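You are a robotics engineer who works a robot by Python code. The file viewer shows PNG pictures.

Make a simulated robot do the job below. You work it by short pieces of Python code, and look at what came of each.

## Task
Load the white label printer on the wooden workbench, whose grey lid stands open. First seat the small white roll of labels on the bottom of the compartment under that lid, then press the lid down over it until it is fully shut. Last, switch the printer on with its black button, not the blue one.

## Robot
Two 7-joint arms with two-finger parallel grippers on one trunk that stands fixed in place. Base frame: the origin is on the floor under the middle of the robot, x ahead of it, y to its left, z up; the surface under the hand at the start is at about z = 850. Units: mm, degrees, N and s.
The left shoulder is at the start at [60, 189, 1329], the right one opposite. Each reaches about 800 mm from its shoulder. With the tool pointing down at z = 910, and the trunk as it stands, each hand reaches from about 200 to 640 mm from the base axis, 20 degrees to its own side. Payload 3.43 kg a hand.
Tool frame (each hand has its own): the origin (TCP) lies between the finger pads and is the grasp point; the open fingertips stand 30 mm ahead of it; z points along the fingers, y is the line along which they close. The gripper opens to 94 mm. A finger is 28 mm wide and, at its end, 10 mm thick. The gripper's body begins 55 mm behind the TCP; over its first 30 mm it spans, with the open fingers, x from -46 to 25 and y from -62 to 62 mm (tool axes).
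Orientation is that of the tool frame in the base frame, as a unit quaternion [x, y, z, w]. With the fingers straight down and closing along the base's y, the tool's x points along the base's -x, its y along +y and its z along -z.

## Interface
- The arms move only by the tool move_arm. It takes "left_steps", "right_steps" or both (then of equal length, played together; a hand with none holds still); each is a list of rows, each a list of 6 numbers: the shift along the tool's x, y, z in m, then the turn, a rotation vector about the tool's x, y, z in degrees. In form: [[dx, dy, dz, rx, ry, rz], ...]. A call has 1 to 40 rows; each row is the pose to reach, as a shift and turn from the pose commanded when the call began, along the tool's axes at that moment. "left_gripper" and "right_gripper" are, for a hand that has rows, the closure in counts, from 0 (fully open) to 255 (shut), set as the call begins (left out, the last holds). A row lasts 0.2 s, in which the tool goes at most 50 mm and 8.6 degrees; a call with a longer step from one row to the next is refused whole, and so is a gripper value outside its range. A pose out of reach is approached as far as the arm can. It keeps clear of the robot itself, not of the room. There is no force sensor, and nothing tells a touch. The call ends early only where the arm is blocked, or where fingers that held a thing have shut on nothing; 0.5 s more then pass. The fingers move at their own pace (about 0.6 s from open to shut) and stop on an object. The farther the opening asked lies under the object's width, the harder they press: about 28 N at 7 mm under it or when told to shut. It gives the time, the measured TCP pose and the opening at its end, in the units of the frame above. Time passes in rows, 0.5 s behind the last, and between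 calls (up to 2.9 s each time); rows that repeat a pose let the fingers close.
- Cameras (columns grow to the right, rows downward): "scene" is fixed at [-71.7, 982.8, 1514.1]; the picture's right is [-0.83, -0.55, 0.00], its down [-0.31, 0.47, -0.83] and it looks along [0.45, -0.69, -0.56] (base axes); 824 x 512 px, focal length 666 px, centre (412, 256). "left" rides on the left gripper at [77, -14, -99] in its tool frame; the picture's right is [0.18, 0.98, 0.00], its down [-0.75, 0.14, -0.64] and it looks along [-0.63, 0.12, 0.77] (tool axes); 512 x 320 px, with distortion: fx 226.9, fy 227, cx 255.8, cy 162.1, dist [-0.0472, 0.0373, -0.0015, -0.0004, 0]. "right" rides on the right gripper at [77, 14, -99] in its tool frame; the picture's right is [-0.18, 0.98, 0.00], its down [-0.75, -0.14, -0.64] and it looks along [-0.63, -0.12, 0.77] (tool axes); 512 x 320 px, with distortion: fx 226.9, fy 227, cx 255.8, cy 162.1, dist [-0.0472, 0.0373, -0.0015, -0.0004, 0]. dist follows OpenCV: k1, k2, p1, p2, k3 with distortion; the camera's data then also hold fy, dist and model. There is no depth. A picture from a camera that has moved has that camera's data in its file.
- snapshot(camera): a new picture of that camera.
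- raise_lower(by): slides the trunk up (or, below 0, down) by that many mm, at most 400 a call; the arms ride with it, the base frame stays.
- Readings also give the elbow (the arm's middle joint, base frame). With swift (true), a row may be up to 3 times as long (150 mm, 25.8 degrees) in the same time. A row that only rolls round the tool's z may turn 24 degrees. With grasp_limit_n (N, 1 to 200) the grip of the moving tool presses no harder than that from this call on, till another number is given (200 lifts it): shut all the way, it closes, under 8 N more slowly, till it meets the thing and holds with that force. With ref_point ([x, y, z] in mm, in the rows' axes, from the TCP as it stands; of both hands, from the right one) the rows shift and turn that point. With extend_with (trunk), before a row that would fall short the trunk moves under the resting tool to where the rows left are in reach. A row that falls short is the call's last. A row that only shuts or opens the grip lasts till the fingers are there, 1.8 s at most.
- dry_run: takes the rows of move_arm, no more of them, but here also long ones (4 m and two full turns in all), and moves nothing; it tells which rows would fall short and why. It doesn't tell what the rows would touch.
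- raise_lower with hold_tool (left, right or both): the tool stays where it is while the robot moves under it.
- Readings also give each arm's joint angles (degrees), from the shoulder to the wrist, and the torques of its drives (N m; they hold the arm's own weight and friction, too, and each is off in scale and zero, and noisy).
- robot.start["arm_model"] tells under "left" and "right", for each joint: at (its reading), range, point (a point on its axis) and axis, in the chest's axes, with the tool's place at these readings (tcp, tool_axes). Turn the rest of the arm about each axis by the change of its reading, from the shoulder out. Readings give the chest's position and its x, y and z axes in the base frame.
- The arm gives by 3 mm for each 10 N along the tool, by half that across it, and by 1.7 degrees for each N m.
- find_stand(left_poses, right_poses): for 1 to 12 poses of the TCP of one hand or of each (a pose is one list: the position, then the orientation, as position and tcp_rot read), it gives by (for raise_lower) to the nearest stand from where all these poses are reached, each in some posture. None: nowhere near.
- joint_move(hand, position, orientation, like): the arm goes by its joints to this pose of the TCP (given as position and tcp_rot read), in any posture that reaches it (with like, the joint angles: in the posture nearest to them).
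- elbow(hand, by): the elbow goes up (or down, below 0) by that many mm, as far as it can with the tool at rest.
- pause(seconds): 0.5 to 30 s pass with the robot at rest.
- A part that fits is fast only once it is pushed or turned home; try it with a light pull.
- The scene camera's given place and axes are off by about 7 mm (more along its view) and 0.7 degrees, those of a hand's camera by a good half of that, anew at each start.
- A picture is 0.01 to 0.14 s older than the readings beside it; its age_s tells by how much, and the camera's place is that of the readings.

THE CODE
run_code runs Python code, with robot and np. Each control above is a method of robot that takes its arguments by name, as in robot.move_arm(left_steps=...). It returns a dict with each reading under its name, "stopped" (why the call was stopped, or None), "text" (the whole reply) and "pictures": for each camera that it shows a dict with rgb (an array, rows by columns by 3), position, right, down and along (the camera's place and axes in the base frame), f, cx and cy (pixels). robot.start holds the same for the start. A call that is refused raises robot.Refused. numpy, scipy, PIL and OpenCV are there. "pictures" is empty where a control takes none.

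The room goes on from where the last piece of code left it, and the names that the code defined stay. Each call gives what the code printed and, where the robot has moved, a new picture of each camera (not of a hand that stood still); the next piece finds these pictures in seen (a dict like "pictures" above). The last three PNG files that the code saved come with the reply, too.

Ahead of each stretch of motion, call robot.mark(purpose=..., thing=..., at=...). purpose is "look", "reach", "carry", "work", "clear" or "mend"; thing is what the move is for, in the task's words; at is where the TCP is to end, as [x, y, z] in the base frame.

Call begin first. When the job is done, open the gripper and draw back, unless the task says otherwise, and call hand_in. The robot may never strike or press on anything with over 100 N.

Request:
begin()

```text
The code runs in /workdir/runs/start0.
time_s: 0.0
left_position: [66.1, 451.4, 1242.1]
left_tcp_rot: [0.0, 1.0, -0.001, 0.0]
left_width: 94.2
left_joint angles: [88.8, 1.0, 9.4, 131.0, 0.0, 38.6, -88.8]
left_joint torques: [0.01, -9.41, -8.38, -3.42, -0.03, 0.02, 0.01]
left_elbow: [60.7, 253.7, 1639.8]
right_position: [343.4, 67.4, 1168.0]
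right_tcp_rot: [0.0, 1.0, -0.002, 0.0]
right_width: 93.8
right_joint angles: [-42.0, 30.9, 3.1, 111.7, 0.0, 34.4, 41.9]
right_joint torques: [0.29, -12.06, -8.04, -3.52, 0.02, -0.04, -0.01]
right_elbow: [210.2, -54.6, 1580.6]
trunk travel left (down, up): [-901.0, 89.0]
chest position: [-0.1, 1.3, 1328.4]
chest axes: [[1.0, 0.0, -0.0004], [0.0, 1.0, -0.0014], [0.0004, 0.0014, 1.0]]
at 0 s; pictures: scene, right, left
```

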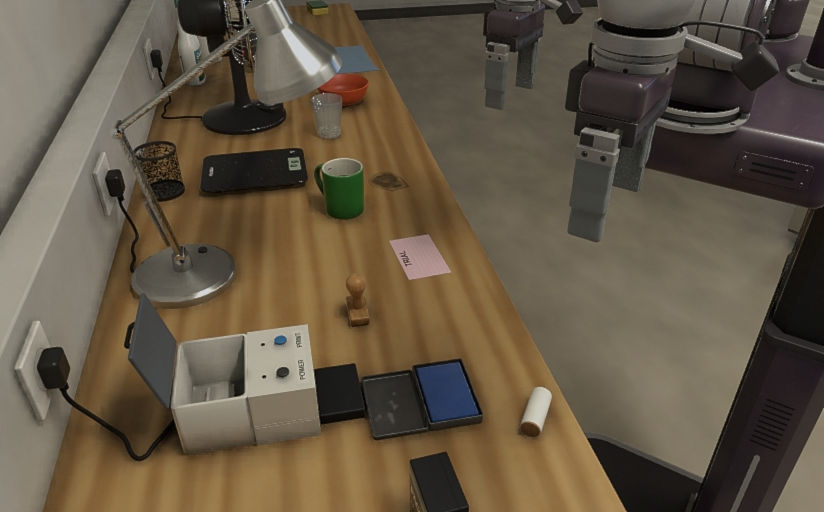

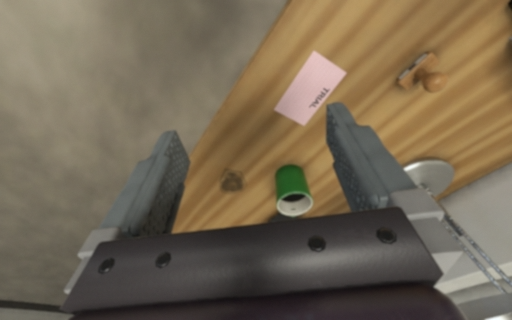

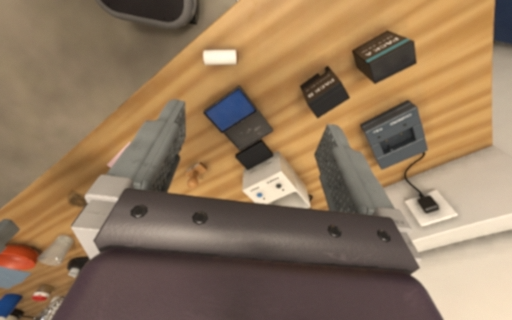

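```python
from PIL import Image
import cv2
S=robot.start
print({k:v for k,v in S.items() if k not in('pictures','text')})
for k,p in S['pictures'].items():
    print(k,{a:b for a,b in p.items() if a!='rgb'})
def crop(p,box,s,name):
    im=Image.fromarray(p['rgb']).crop(box)
    im=im.resize((int(im.width*s),int(im.height*s)),Image.BICUBIC); im.save(name)
P0=S['pictures']
crop(P0['scene'],(110,280,390,470),5,'a.png')
crop(P0['scene'],(490,370,580,450),10,'b.png')
crop(P0['left'],(170,20,440,230),5,'c.png')
```

```text
{'stopped': None, 'time_s': 0.0, 'left_position': [66.1, 451.4, 1242.1], 'left_tcp_rot': [0.0, 1.0, -0.001, 0.0], 'left_width': 94.2, 'left_joint angles': [88.8, 1.0, 9.4, 131.0, 0.0, 38.6, -88.8], 'left_joint torques': [0.01, -9.41, -8.38, -3.42, -0.03, 0.02, 0.01], 'left_elbow': [60.7, 253.7, 1639.8], 'right_position': [343.4, 67.4, 1168.0], 'right_tcp_rot': [0.0, 1.0, -0.002, 0.0], 'right_width': 93.8, 'right_joint angles': [-42.0, 30.9, 3.1, 111.7, 0.0, 34.4, 41.9], 'right_joint torques': [0.29, -12.06, -8.04, -3.52, 0.02, -0.04, -0.01], 'right_elbow': [210.2, -54.6, 1580.6], 'trunk travel left (down, up)': [-901.0, 89.0], 'chest position': [-0.1, 1.3, 1328.4], 'chest axes': [[1.0, 0.0, -0.0004], [0.0, 1.0, -0.0014], [0.0004, 0.0014, 1.0]], 'arm_model': {'left': {'at': [88.81, 1.03, 9.39, 130.99, 0.0, 38.57, -88.81], 'range': [[-129.0, 129.0], [-18.0, 155.0], [-26.0, 95.0], [2.0, 147.0], [-164.0, 164.0], [-115.0, 55.0], [-172.0, 172.0]], 'point': [[59.5, 187.1, -99.3], [59.5, 187.0, 0.7], [59.5, 189.6, 159.4], [60.7, 252.2, 309.4], [62.4, 333.4, 263.5], [64.9, 448.2, 119.8], [64.9, 448.4, 49.8]], 'axis': [[-0.0004, -0.0014, 1.0], [-0.9998, 0.0207, -0.0003], [-0.9998, 0.0207, -0.0003], [-0.9998, 0.0207, -0.0003], [-0.0132, -0.6246, 0.7808], [-0.9998, 0.0207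, -0.0003], [-0.0004, -0.0017, 1.0]], 'slides': [False, False, False, False, False, False, False], 'tcp': [65.0, 448.6, -85.2], 'tool_axes': [[-1.0, 0.0001, -0.0004], [0.0001, 1.0, 0.0017], [0.0004, 0.0017, -1.0]]}, 'right': {'at': [-41.95, 30.89, 3.05, 111.69, 0.02, 34.35, 41.93], 'range': [[-129.0, 129.0], [-18.0, 155.0], [-26.0, 95.0], [2.0, 147.0], [-164.0, 164.0], [-115.0, 55.0], [-172.0, 172.0]], 'point': [[59.5, -190.5, -99.8], [59.5, -190.7, 0.2], [120.1, -136.4, 136.5], [207.3, -58.0, 249.0], [265.0, -6.2, 197.2], [342.3, 63.4, 45.5], [342.3, 63.6, -24.5]], 'axis': [[0.0004, 0.0014, -1.0], [-0.6685, 0.7437, 0.0008], [-0.6685, 0.7437, 0.0008], [-0.6685, 0.7437, 0.0008], [0.4201, 0.3785, -0.8248], [-0.6683, 0.7439, 0.001], [0.0004, 0.0017, -1.0]], 'slides': [False, False, False, False, False, False, False], 'tcp': [342.3, 63.8, -159.5], 'tool_axes': [[-1.0, -0.0001, -0.0004], [-0.0001, 1.0, 0.0017], [0.0004, 0.0017, -1.0]]}}}
scene {'position': array([ -71.7,  982.8, 1514.1]), 'right': array([-0.8349, -0.5503,  0.    ]), 'down': array([-0.3106,  0.4712, -0.8255]), 'along': array([ 0.4543, -0.6893, -0.5644]), 'f': 666.1, 'cx': 412.0, 'cy': 256.0, 'age_s': 0.09}
right {'position': array([ 265.7,   81.6, 1267.8]), 'right': array([ 0.1835,  0.983 , -0.0016]), 'down': array([ 0.754 , -0.1396,  0.6418]), 'along': array([ 0.6307, -0.119 , -0.7668]), 'f': 226.9, 'cx': 255.8, 'cy': 162.1, 'fy': 227.0, 'dist': array([-0.0472,  0.0373, -0.0015, -0.0004,  0.    ]), 'model': 'radial', 'age_s': 0.03}
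left {'position': array([ -11.7,  438. , 1340.6]), 'right': array([-1.826e-01,  9.832e-01, -8.000e-04]), 'down': array([0.7537, 0.1405, 0.642 ]), 'along': array([ 0.6314,  0.1166, -0.7667]), 'f': 226.9, 'cx': 255.8, 'cy': 162.1, 'fy': 227.0, 'dist': array([-0.0472,  0.0373, -0.0015, -0.0004,  0.    ]), 'model': 'radial', 'age_s': 0.055}
at 0 s; pictures: a.png, b.png, c.png
```

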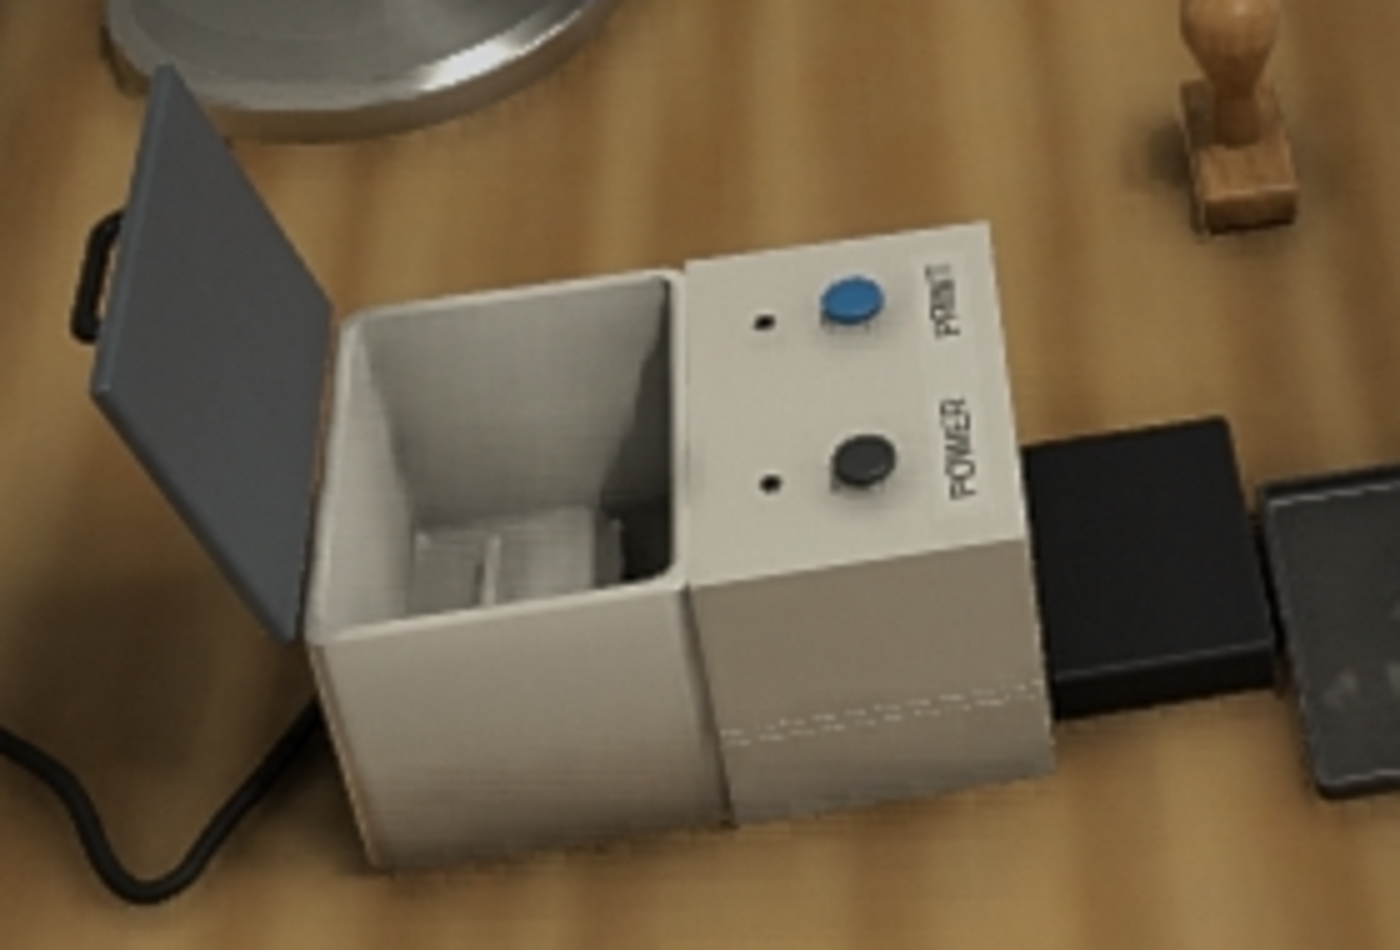

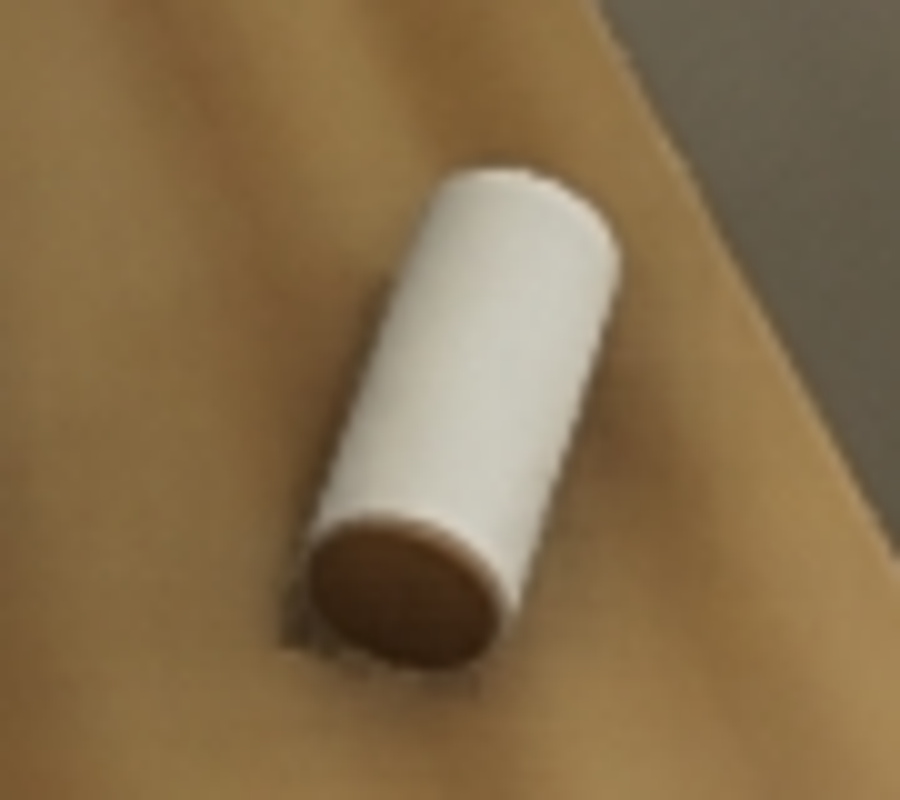

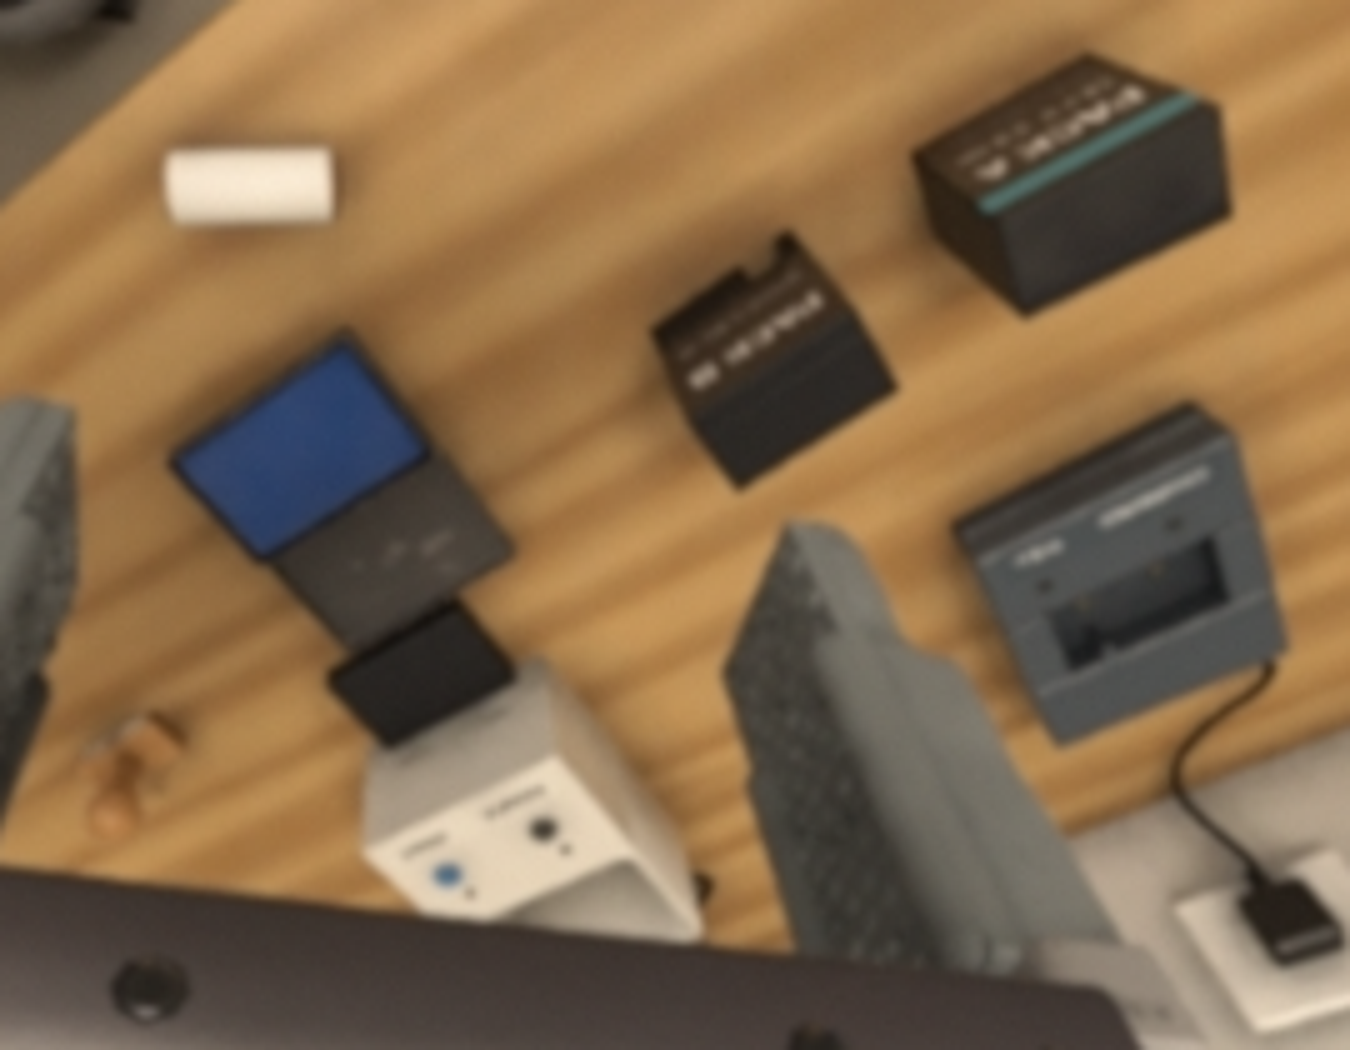

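```python
from scipy.spatial.transform import Rotation as Rot
np.set_printoptions(precision=1,suppress=True)
def ray(p,uv):
    u,v=uv
    if 'dist' in p:
        K=np.array([[p['f'],0,p['cx']],[0,p['fy'],p['cy']],[0,0,1]])
        x,y=cv2.undistortPoints(np.array([[[u,v]]],float),K,np.array(p['dist']))[0,0]
    else:
        x,y=(u-p['cx'])/p['f'],(v-p['cy'])/p['f']
    d=np.array(p['right'])*x+np.array(p['down'])*y+np.array(p['along'])
    return np.array(p['position'],float),d/np.linalg.norm(d)
def onz(p,uv,z):
    o,d=ray(p,uv); return o+d*(z-o[2])/d[2]
def proj(p,X):
    X=np.atleast_2d(np.array(X,float))-p['position']
    c=np.stack([X@p['right'],X@p['down'],X@p['along']],1)
    if 'dist' in p:
        K=np.array([[p['f'],0,p['cx']],[0,p['fy'],p['cy']],[0,0,1]])
        return cv2.projectPoints(c,np.zeros(3),np.zeros(3),K,np.array(p['dist']))[0][:,0]
    return np.stack([c[:,0]/c[:,2]*p['f']+p['cx'],c[:,1]/c[:,2]*p['f']+p['cy']],1)
def tri(*obs):
    A=np.zeros((3,3));b=np.zeros(3);R=[]
    for p,uv in obs:
        o,d=ray(p,uv);M=np.eye(3)-np.outer(d,d);A+=M;b+=M@o;R.append((o,M))
    X=np.linalg.solve(A,b)
    return X,[float(np.round(np.linalg.norm(M@(X-o)),1)) for o,M in R]
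sc=P0['scene'];lc=P0['left'];rc=P0['right']
A=lambda x,y:(110+x/5-.5,280+y/5-.5)
B=lambda x,y:(490+x/10-.5,370+y/10-.5)
C=lambda x,y:(170+x/5-.5,20+y/5-.5)
for n,a,c in [('black',A(864,458),C(543,830)),('blue',A(852,298),C(446,876)),('topFR(blue)',A(988,222),C(366,851)),('topFL(black)',A(1027,537),C(555,757)),
   ('botFL',A(1054,768),C(545,660)),('tray1',A(1226,418),C(330,680)),('tray2',A(1270,642),C(452,597)),('roll',B(465,410),C(250,186)),('ink corner',(482,418),C(345,330)),('inkc2',(463,359),C(170,460)),('ink3',(374,438),C(515,548)),('wellFL',A(672,570),C(630,857))]:
    print(n,*tri((sc,a),(lc,c)))
for n,a,c in [('card',(428.5,234),(275,109)),('card',(450,272),(314,51)),('card',(410,279),(346,72)),('card',(390,240),(303,125))]:
    print(n,*tri((sc,a),(rc,c)))
```

```text
black [391.5 570.9 932.3] [0.2, 0.2]
blue [434.7 528.4 932.4] [0.0, 0.0]
topFR(blue) [426.6 483.8 930.1] [0.5, 0.5]
topFL(black) [344.6 565.6 927.5] [0.4, 0.4]
botFL [344.  566.9 847.6] [1.6, 1.6]
tray1 [372.9 452.9 860.5] [1.5, 1.5]
tray2 [314.9 508.3 853. ] [3.1, 3.1]
roll [126.8 389.3 857.1] [1.3, 1.3]
ink corner [181.2 434.9 851.7] [0.9, 0.9]
inkc2 [251.2 363.8 864.3] [1.3, 1.3]
ink3 [281.1 535.  845.6] [0.2, 0.2]
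wellFL [406.1 622.3 929.3] [0.3, 0.3]
card [485.5  80.3 839.3] [0.4, 0.4]
card [388.1 163.  838.8] [1.4, 1.4]
card [434.2 220.3 840.5] [0.7, 0.7]
card [535.3 135.5 837.7] [0.6, 0.6]
at 0 s; pictures: none, as the robot has not moved
```

```python
zt=929
for n,a in [('outer back blue side',A(342,317)),('outer back black side',A(303,645)),('outer front blue',A(686,265)),('outer front black',A(690,588)),('in bb',A(358,325)),('in bk',A(325,632)),('in fb',A(668,278)),('in fk',A(672,570)),('FR',A(988,222)),('FL',A(1027,537))]:
    print(n,onz(sc,a,zt))
print('bot back',onz(sc,A(375,870),847),onz(sc,A(735,825),847))
for n,a in [('near end c',B(405,595)),('near L',B(305,565)),('near R',B(512,620)),('far c',B(530,235)),('far L',B(440,185)),('far R',B(620,260))]:
    print(n,onz(sc,a,858))
for n,a in [('l',C(167,187)),('r',C(333,185)),('t',C(250,148)),('b',C(250,224))]:
    print(n,onz(lc,a,858))
crop(sc,(160,320,270,420),12,'a.png')
im=Image.open('a.png'); a=np.array(im).astype(float); a=np.clip((a-20)*1.6,0,255).astype(np.uint8); Image.fromarray(a).save('a.png')
crop(sc,(0,0,824,512),2,'b.png')
crop(sc,(540,0,824,260),4,'c.png')
```

```text
outer back blue side [544.  604.6 929. ]
outer back black side [461.4 686.5 929. ]
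outer front blue [483.8 540.2 929. ]
outer front black [399.  623.8 929. ]
in bb [538.  604.4 929. ]
in bk [460.3 680.9 929. ]
in fb [484.  546.6 929. ]
in fk [406.8 622.  929. ]
FR [428.2 482.5 929. ]
FL [343.  566.9 929. ]
bot back [462.  684.7 847. ] [397.5 625.4 847. ]
near end c [118.5 423.1 858. ]
near L [131.2 425.6 858. ]
near R [105.5 419.4 858. ]
far c [131.  357.1 858. ]
far L [145.  355.3 858. ]
far R [119.1 354.7 858. ]
l [134.2 356.5 858. ]
r [121.4 422.1 858. ]
t [113.6 388.2 858. ]
b [142.6 390.6 858. ]
at 0 s; pictures: a.png, b.png, c.png
```

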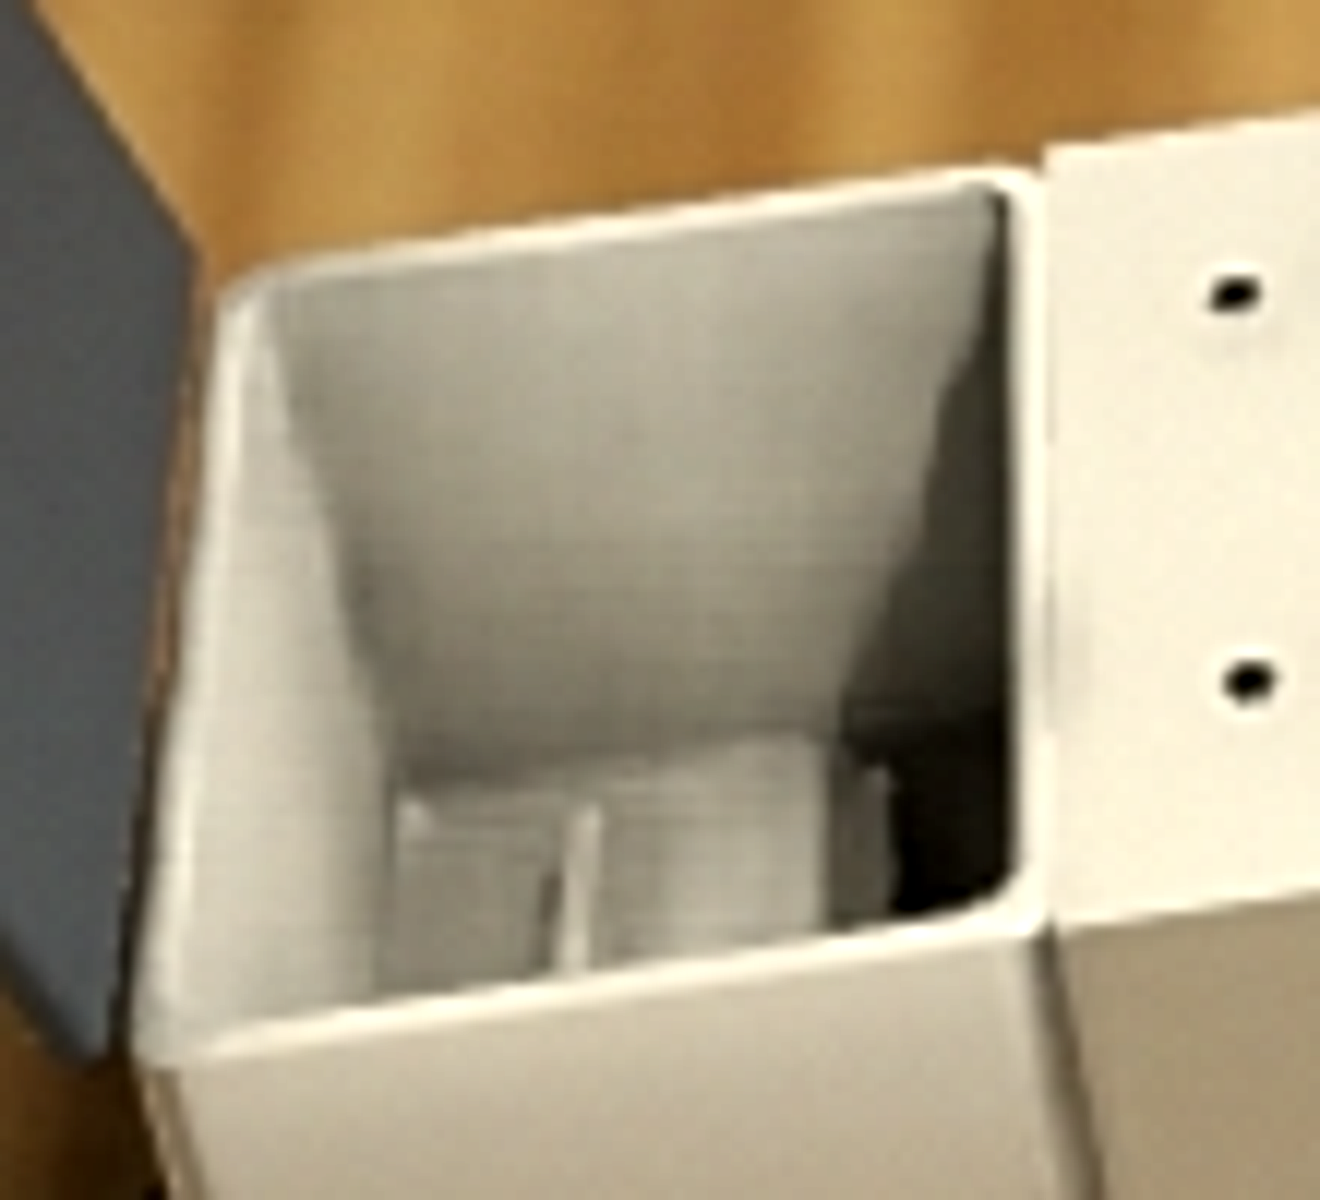

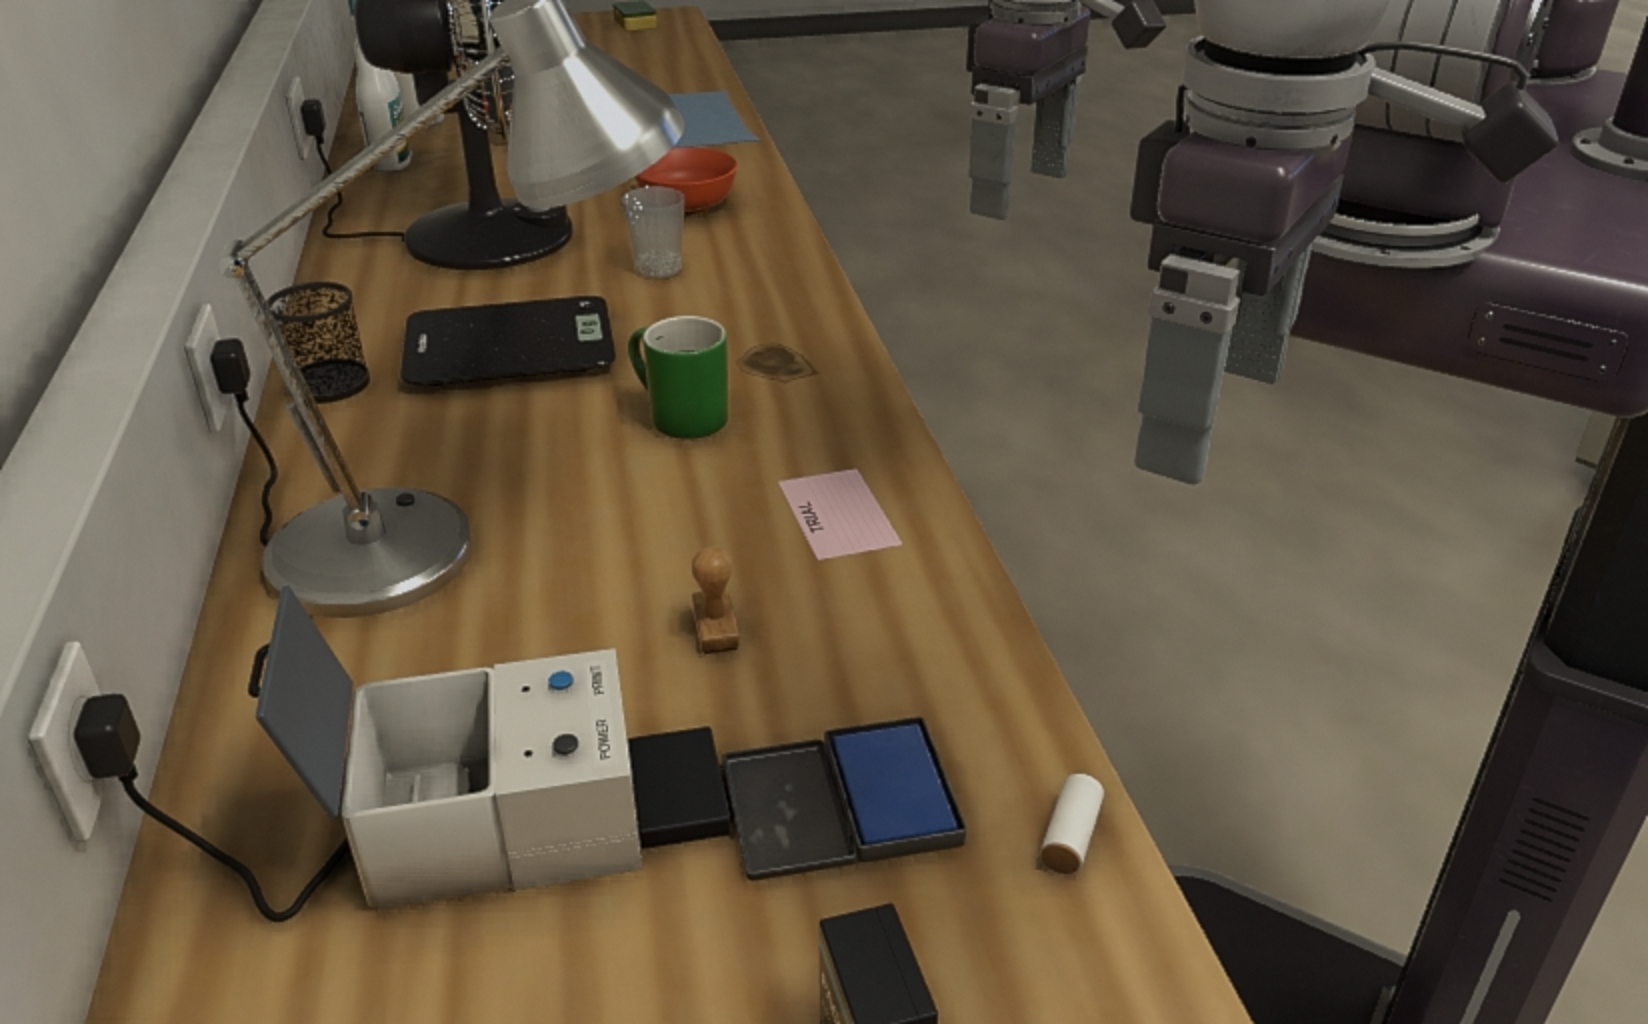

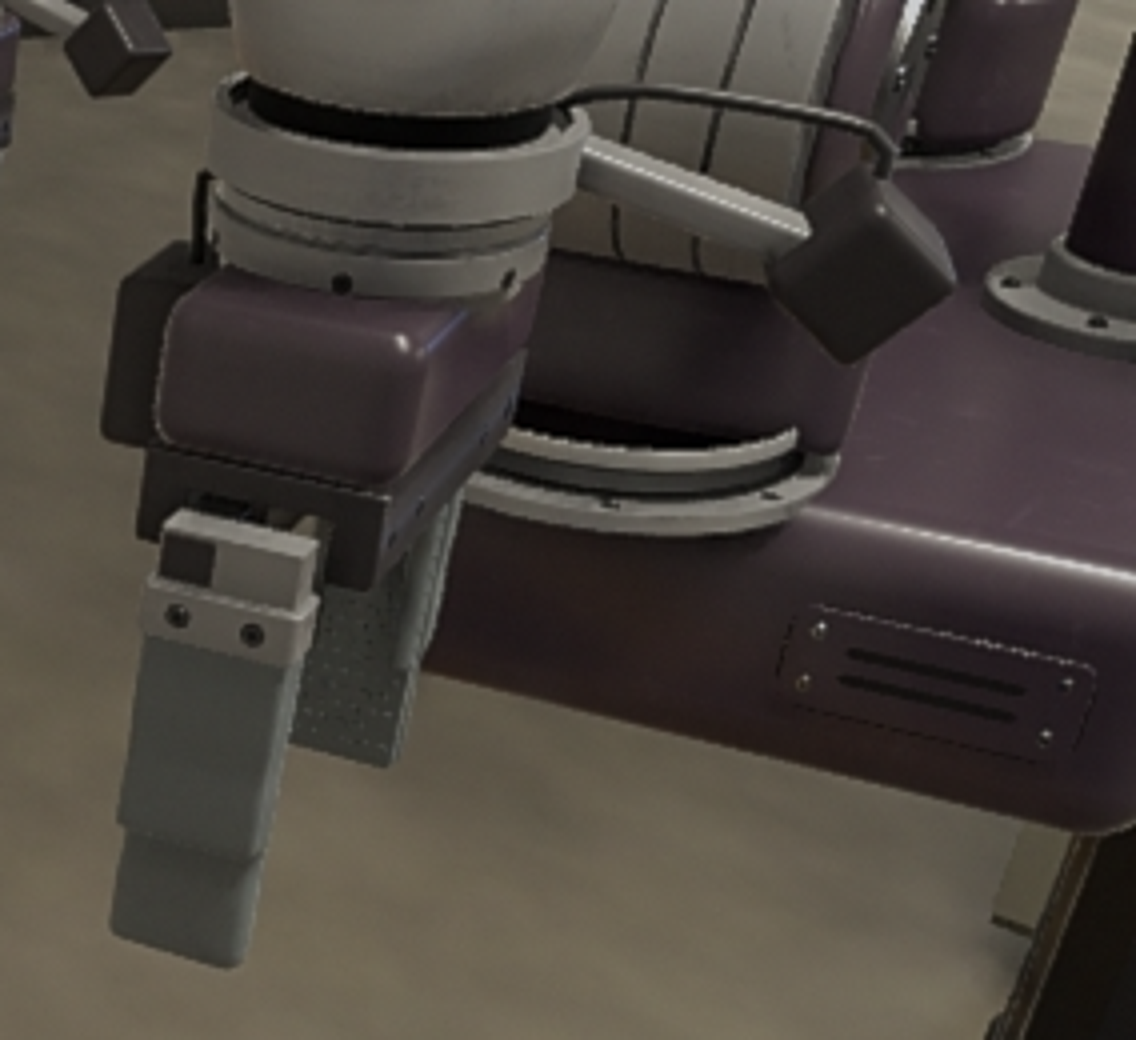

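```python
ang=np.radians(45.3)
U=np.array([np.cos(ang),np.sin(ang),0]);V=np.array([-np.sin(ang),np.cos(ang),0]);Z=np.array([0,0,1.])
Cc=np.array([472.1,613.7,0])
def toP(X): X=np.array(X)-Cc; return np.array([X@U,X@V,X[2]])
def frP(u,v,z): return Cc+u*U+v*V+z*Z
def onplane(p,uv,n,X0):
    o,d=ray(p,uv); return o+d*((X0-o)@n)/(d@n)
D=lambda x,y:(160+x/12-.5,320+y/12-.5)
for n,a in [('outer back blue side',A(342,317)),('outer back black side',A(303,645)),('outer front blue',A(686,265)),('outer front black',A(690,588)),('FR',A(988,222)),('FL',A(1027,537)),
  ('in far',D(640,238)),('out far',D(640,208)),('in near',D(640,962)),('out near',D(640,992)),('in back',D(222,650)),('out back',D(183,650)),('in front',D(1012,550)),('out front',D(1050,550))]:
    print(n,toP(onz(sc,a,zt)))
for n,a,v in [('lid hinge far',A(330,305),-59),('lid top far',A(170,65),-59),('lid top far back',A(157,68),-59),('lid hinge near',A(293,643),59),('lid top near',A(106,388),59),('lid top near back',A(92,395),59),
  ('floor far',D(620,765),-55),('floor far back corner',D(390,790),-55),('floor far front corner',D(840,730),-55),('rib1 end',D(590,805),-45),('rib2 end',D(880,770),-45),('rib1 end',D(590,805),-35),('rib2 end',D(880,770),-35),('handle',A(82,335),20),('handle',A(103,222),-20)]:
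    print(n,toP(onplane(sc,a,V,frP(0,v,0))))
print('black',toP([391.5,570.9,932.3]),'blue',toP([434.7,528.4,932.4]))
print('wall base',toP(onz(sc,(44,512),845)),toP(onz(sc,(115,270),845)))
print('lamp base',toP(onz(sc,(183,272),860)))
E=lambda x,y:(540+x/4-.5,y/4-.5)
for n,a,y in [('tip1',E(110,935),57),('tip2',E(238,968),57),('body bot1',E(137,538),52),('body bot2',E(372,590),52),('purple1',E(160,440),52),('purple2',E(400,480),52),('box',E(101,438),25),('box top',E(122,275),25)]:
    print(n,onplane(sc,a,np.array([0,1.,0]),np.array([0,451.4+y,0]))-np.array(S['left_position']))
```

```text
outer back blue side [ 44.1 -57.5 929. ]
outer back black side [ 44.2  58.8 929. ]
outer front blue [-44. -60. 929.]
outer front black [-44.3  59.1 929. ]
FR [-124.2  -61.1  929. ]
FL [-124.1   58.9  929. ]
in far [ -0.3 -55.2 929. ]
out far [ -0.2 -60.3 929. ]
in near [ -4.1  54.8 929. ]
out near [ -4.2  58.9 929. ]
in back [ 39.6   1.3 929. ]
out back [ 43.5   0.5 929. ]
in front [-40.1   3.1 929. ]
out front [-44.    3.9 929. ]
lid hinge far [ 46.6 -59.  932.3]
lid top far [  68.6  -59.  1014.6]
lid top far back [  71.7  -59.  1014.2]
lid hinge near [ 46.1  59.  930.3]
lid top near [  68.4   59.  1014.8]
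lid top near back [  71.6   59.  1013.4]
floor far [ 14.5 -55.  851.8]
floor far back corner [ 39.8 -55.  853.1]
floor far front corner [-10.2 -55.  852.3]
rib1 end [ 16.8 -45.  855.8]
rib2 end [-15.1 -45.  854.7]
rib1 end [ 14.8 -35.  865.3]
rib2 end [-16.6 -35.  864.3]
handle [ 82.4  20.  998.3]
handle [ 82.8 -20.  999. ]
black [-87.1  27.2 932.3] blue [-86.9 -33.4 932.4]
wall base [194.7 107.7 845. ] [ 188.4 -375.4  845. ]
lamp base [  68.8 -322.8  860. ]
tip1 [ 16.2  57.  -33.2]
tip2 [-11.9  57.  -31.5]
body bot1 [24.8 52.  54.1]
body bot2 [-22.2  52.   55. ]
purple1 [23.1 52.  74.9]
purple2 [-23.2  52.   77.4]
box [44.7 25.  61.5]
box top [45.  25.  95.7]
at 0 s; pictures: none, as the robot has not moved
```

```python
def ori(yaw,tilt=0):
    # yaw: heading of tool -x ; tilt>0: fingers point forward (away from robot)
    return Rot.from_euler('z',yaw,degrees=True)*Rot.from_euler('y',-tilt,degrees=True)*Rot.from_quat([0,1,0,0])
def pose(p,R): return [float(x) for x in p]+[float(x) for x in R.as_quat()]
poses=[pose([127,389,880],ori(11)),pose([127,389,1000],ori(11)),pose(frP(0,0,1000),ori(45,6)),pose(frP(0,0,883),ori(45,6)),pose(frP(85,0,1060),ori(45,15)),pose(frP(85,0,1020),ori(45,15)),pose(frP(-30,0,960),ori(45,0)),pose(frP(-87,29,958),ori(45,0))]
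r=robot.find_stand(left_poses=poses);print(r['text'])
for p in poses:
    print(np.array(p[:3]),robot.find_stand(left_poses=[p])['text'])
```

```text
by: None
[127. 389. 880.] by: 0.0
[ 127.  389. 1000.] by: 0.0
[ 472.1  613.7 1000. ] by: None
[472.1 613.7 883. ] by: None
[ 531.9  674.1 1060. ] by: None
[ 531.9  674.1 1020. ] by: None
[451.  592.4 960. ] by: None
[390.3 572.3 958. ] by: -100.0
at 0 s; pictures: scene
```

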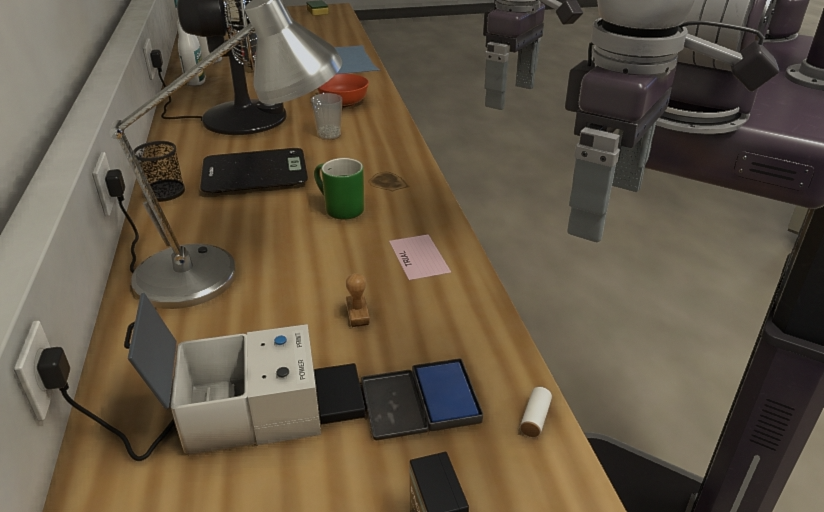

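```python
AM=S['arm_model']['left']
def fk(q,allp=False):
    R=np.eye(3);t=np.zeros(3);pts=[]
    for i in range(7):
        a=np.array(AM['axis'][i]);a=a/np.linalg.norm(a);p=np.array(AM['point'][i])
        pts.append(R@p+t)
        Ri=Rot.from_rotvec(a*np.radians(q[i]-AM['at'][i])).as_matrix()
        t=R@(p-Ri@p)+t;R=R@Ri
    P=R@np.array(AM['tcp'])+t;RR=R@np.array(AM['tool_axes']).T
    return (P,RR,pts) if allp else (P,RR)
best=[]
for q3 in range(-26,30,4):
    print(q3,[int(np.linalg.norm(fk([45,30,q3,q4,0,0,0],True)[2][5]-AM['point'][1])) for q4 in (2,10,20,30,40,50,60)])
def fs(p,R):
    return robot.find_stand(left_poses=[pose(p,R)])['by']
for t in (6,8,10,12,15,18,22):
    R=ori(45.3,t);zt_=R.apply([0,0,1])
    print(t,[fs(frP(0,0,z)-20*zt_,R) for z in (866,900,960)])
```

```text
-26 [578, 585, 590, 591, 587, 579, 566]
-22 [581, 588, 592, 592, 587, 578, 564]
-18 [584, 590, 593, 592, 586, 576, 562]
-14 [586, 591, 593, 591, 585, 574, 559]
-10 [587, 592, 593, 590, 583, 571, 555]
-6 [588, 592, 593, 589, 581, 568, 551]
-2 [589, 592, 592, 587, 578, 564, 546]
2 [589, 591, 590, 584, 574, 560, 541]
6 [588, 589, 587, 581, 570, 555, 536]
10 [586, 587, 584, 577, 566, 550, 530]
14 [585, 585, 581, 573, 560, 544, 523]
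18 [582, 582, 577, 568, 555, 537, 516]
22 [579, 578, 573, 563, 549, 531, 508]
26 [576, 574, 568, 557, 542, 523, 500]
6 [None, None, None]
8 [-200.0, -200.0, -100.0]
10 [-200.0, -200.0, -100.0]
12 [-200.0, -200.0, -100.0]
15 [-200.0, -200.0, -100.0]
18 [-200.0, -200.0, -100.0]
22 [-200.0, -200.0, -100.0]
at 0 s; pictures: scene
```

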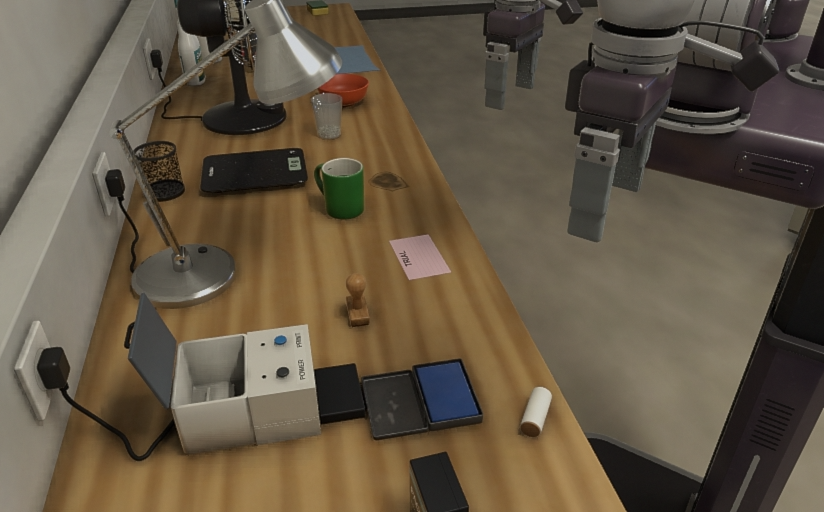

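```python
def at_tool(X,R,off): return np.array(X)-R.apply(off)
place=pose(at_tool(frP(0,0,866),ori(45.3,9),[0,0,20]),ori(45.3,9))
c={'roll0':pose([127,389,880],ori(11)),'roll0hi':pose([127,389,1000],ori(11)),'roll-10':pose([127,389,880],ori(11,-10)),
 'hook30':pose(at_tool(frP(76,0,1016),ori(45.3,30),[14,0,15]),ori(45.3,30)),'hook35':pose(at_tool(frP(76,0,1016),ori(45.3,35),[14,0,15]),ori(45.3,35)),'hook40':pose(at_tool(frP(76,0,1016),ori(45.3,40),[14,0,15]),ori(45.3,40)),
 'over':pose(at_tool(frP(0,0,970),ori(45.3,9),[0,0,20]),ori(45.3,9)),
 'press':pose(frP(-17,0,965),ori(45.3,8)),'btn':pose(frP(-87,29,958),ori(45,0))}
for k,p in c.items(): print(k,robot.find_stand(left_poses=[place,p])['by'])
print(robot.find_stand(left_poses=[place]+[c[k] for k in ('roll0','roll0hi','hook35','over','press','btn')])['by'])
```

```text
roll0 -200.0
roll0hi -200.0
roll-10 -200.0
hook30 None
hook35 -200.0
hook40 -200.0
over None
press -200.0
btn -200.0
None
at 0 s; pictures: scene
```

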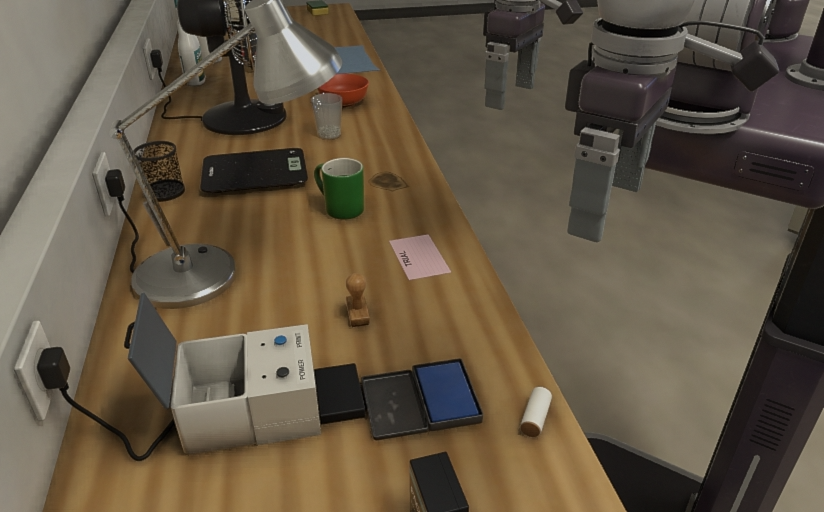

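```python
from scipy.spatial.transform import Slerp
from scipy.interpolate import PchipInterpolator
cmd={'p':np.array(S['left_position']),'R':Rot.from_quat(S['left_tcp_rot'])}
def rows_of(poses):
    Ri=cmd['R'].inv()
    return [[float(x) for x in np.r_[Ri.apply(np.array(p)-cmd['p'])/1000,(Ri*R).as_rotvec(degrees=True)]] for p,R in poses]
def path(wps,v=30,w=5.5,nmin=2):
    ps=np.array([cmd['p']]+[np.array(p,float) for p,_ in wps]);Rs=[cmd['R']]+[R for _,R in wps]
    rv=np.array([(Rs[0].inv()*R).as_rotvec(degrees=True) for R in Rs])
    d=np.maximum(np.linalg.norm(np.diff(ps,axis=0),axis=1)/v,np.linalg.norm(np.diff(rv,axis=0),axis=1)/w)+1e-6
    s=np.r_[0,np.cumsum(d)];n=max(nmin,int(np.ceil(s[-1]*1.3)))
    t=np.arange(1,n+1)/n;t=(0.4*t+0.6*(3*t**2-2*t**3))*s[-1]
    f=PchipInterpolator(s,np.c_[ps,rv])(t)
    return [(x[:3],Rs[0]*Rot.from_rotvec(x[3:],degrees=True)) for x in f]
def show(r):
    R=Rot.from_quat(r['left_tcp_rot'])
    print('t',r['time_s'],'stopped',r['stopped'],'pos',r['left_position'],'P',toP(r['left_position']),'err',np.array(r['left_position'])-cmd['p'],'roterr',(cmd['R'].inv()*R).as_rotvec(degrees=True),'w',r['left_width'])
    print(' q',r['left_joint angles'],'tau',r['left_joint torques'],'chest',r['chest position'])
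def play(poses,**kw):
    global last
    r=robot.move_arm(left_steps=rows_of(poses),**kw)
    cmd['p'],cmd['R']=np.array(poses[-1][0]),poses[-1][1]
    last=r;show(r)
    if r['stopped']: print(r['text'])
    return r
def dry(poses): print(robot.dry_run(left_steps=rows_of(poses))['text'])
robot.mark(purpose='reach',thing='small white roll of labels',at=[127,389,882])
r=robot.raise_lower(by=-200);cmd['p']=cmd['p']+[0,0,-200];show(r)
if not r['stopped']:
    pp=path([([127,389,945],ori(11))]);dry(pp);r=play(pp)
```

```text
t 3.0 stopped None pos [65.6, 450.8, 1042.5] P [-401.7  174.4 1042.5] err [-0.5 -0.6  0.4] roterr [0. 0. 0.] w 94.2
 q [88.9, 1.5, 8.7, 131.3, 0.0, 38.7, -88.9] tau [0.01, -8.9, -7.98, -3.56, -0.04, -0.02, 0.02] chest [0.9, 2.1, 1129.2]
every row is in reach
t 5.2 stopped None pos [126.7, 389.3, 947.2] P [-402.5   87.7  947.2] err [-0.3  0.3  2.2] roterr [-0.2 -0.   0.1] w 94.2
 q [71.5, 1.2, 28.6, 136.9, -0.3, 13.0, -60.4] tau [-0.1, -9.14, -8.11, -1.51, -0.03, 0.07, 0.03] chest [-0.2, 0.7, 1127.5]
at 5 s; pictures: scene, right, left
```

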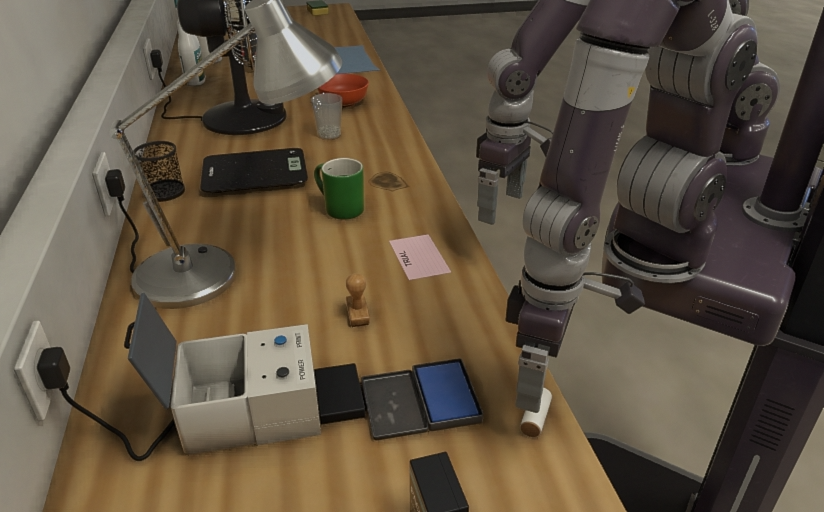

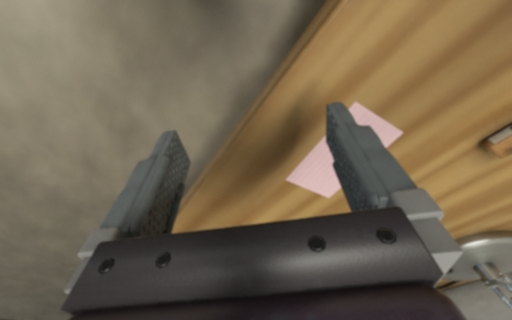

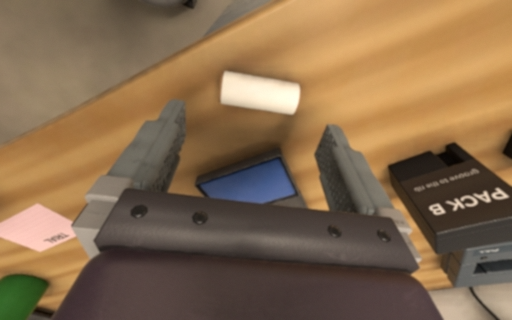

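```python
P1=dict(seen)
from PIL import ImageDraw
def overlay(p,box,s,name,lines=(),pts=(),gain=1):
    a=np.clip(p['rgb'].astype(float)*gain,0,255).astype(np.uint8)
    im=Image.fromarray(a).crop(box);im=im.resize((int(im.width*s),int(im.height*s)),Image.BICUBIC)
    d=ImageDraw.Draw(im)
    for L,col in lines:
        L=np.array(L);LL=np.concatenate([np.linspace(L[i],L[i+1],8) for i in range(len(L)-1)])
        uv=(proj(p,LL)+.5-np.array(box[:2]))*s;d.line([tuple(x) for x in uv],fill=col,width=1)
    for X,col in pts:
        u,v=(proj(p,X)[0]+.5-np.array(box[:2]))*s;d.ellipse([u-3,v-3,u+3,v+3],outline=col)
    im.save(name)
def T(r,x): return np.array(r['left_position'])+Rot.from_quat(r['left_tcp_rot']).apply(x)
def fing(r):
    h=r['left_width']/2;L=[]
    for s in(-1,1):
        L.append((T(r,[[14,s*h,30],[14,s*(h+10),30],[-14,s*(h+10),30],[-14,s*h,30],[14,s*h,30],[14,s*h,-40]]),'red'))
    return L
overlay(P1['left'],(60,40,440,290),4,'a.png',fing(last))
overlay(P1['scene'],(490,330,580,450),9,'b.png',fing(last))
crop(P1['left'],(205,55,315,130),12,'c.png')
print({a:b for a,b in P1['left'].items() if a!='rgb'})
```

```text
{'position': array([  54.9,  360. , 1044.4]), 'right': array([-0.4,  0.9,  0. ]), 'down': array([0.7, 0.3, 0.6]), 'along': array([ 0.6,  0.2, -0.8]), 'f': 226.9, 'cx': 255.8, 'cy': 162.1, 'fy': 227.0, 'dist': array([-0.,  0., -0., -0.,  0.]), 'model': 'radial', 'age_s': 0.055}
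at 5 s; pictures: a.png, b.png, c.png
```

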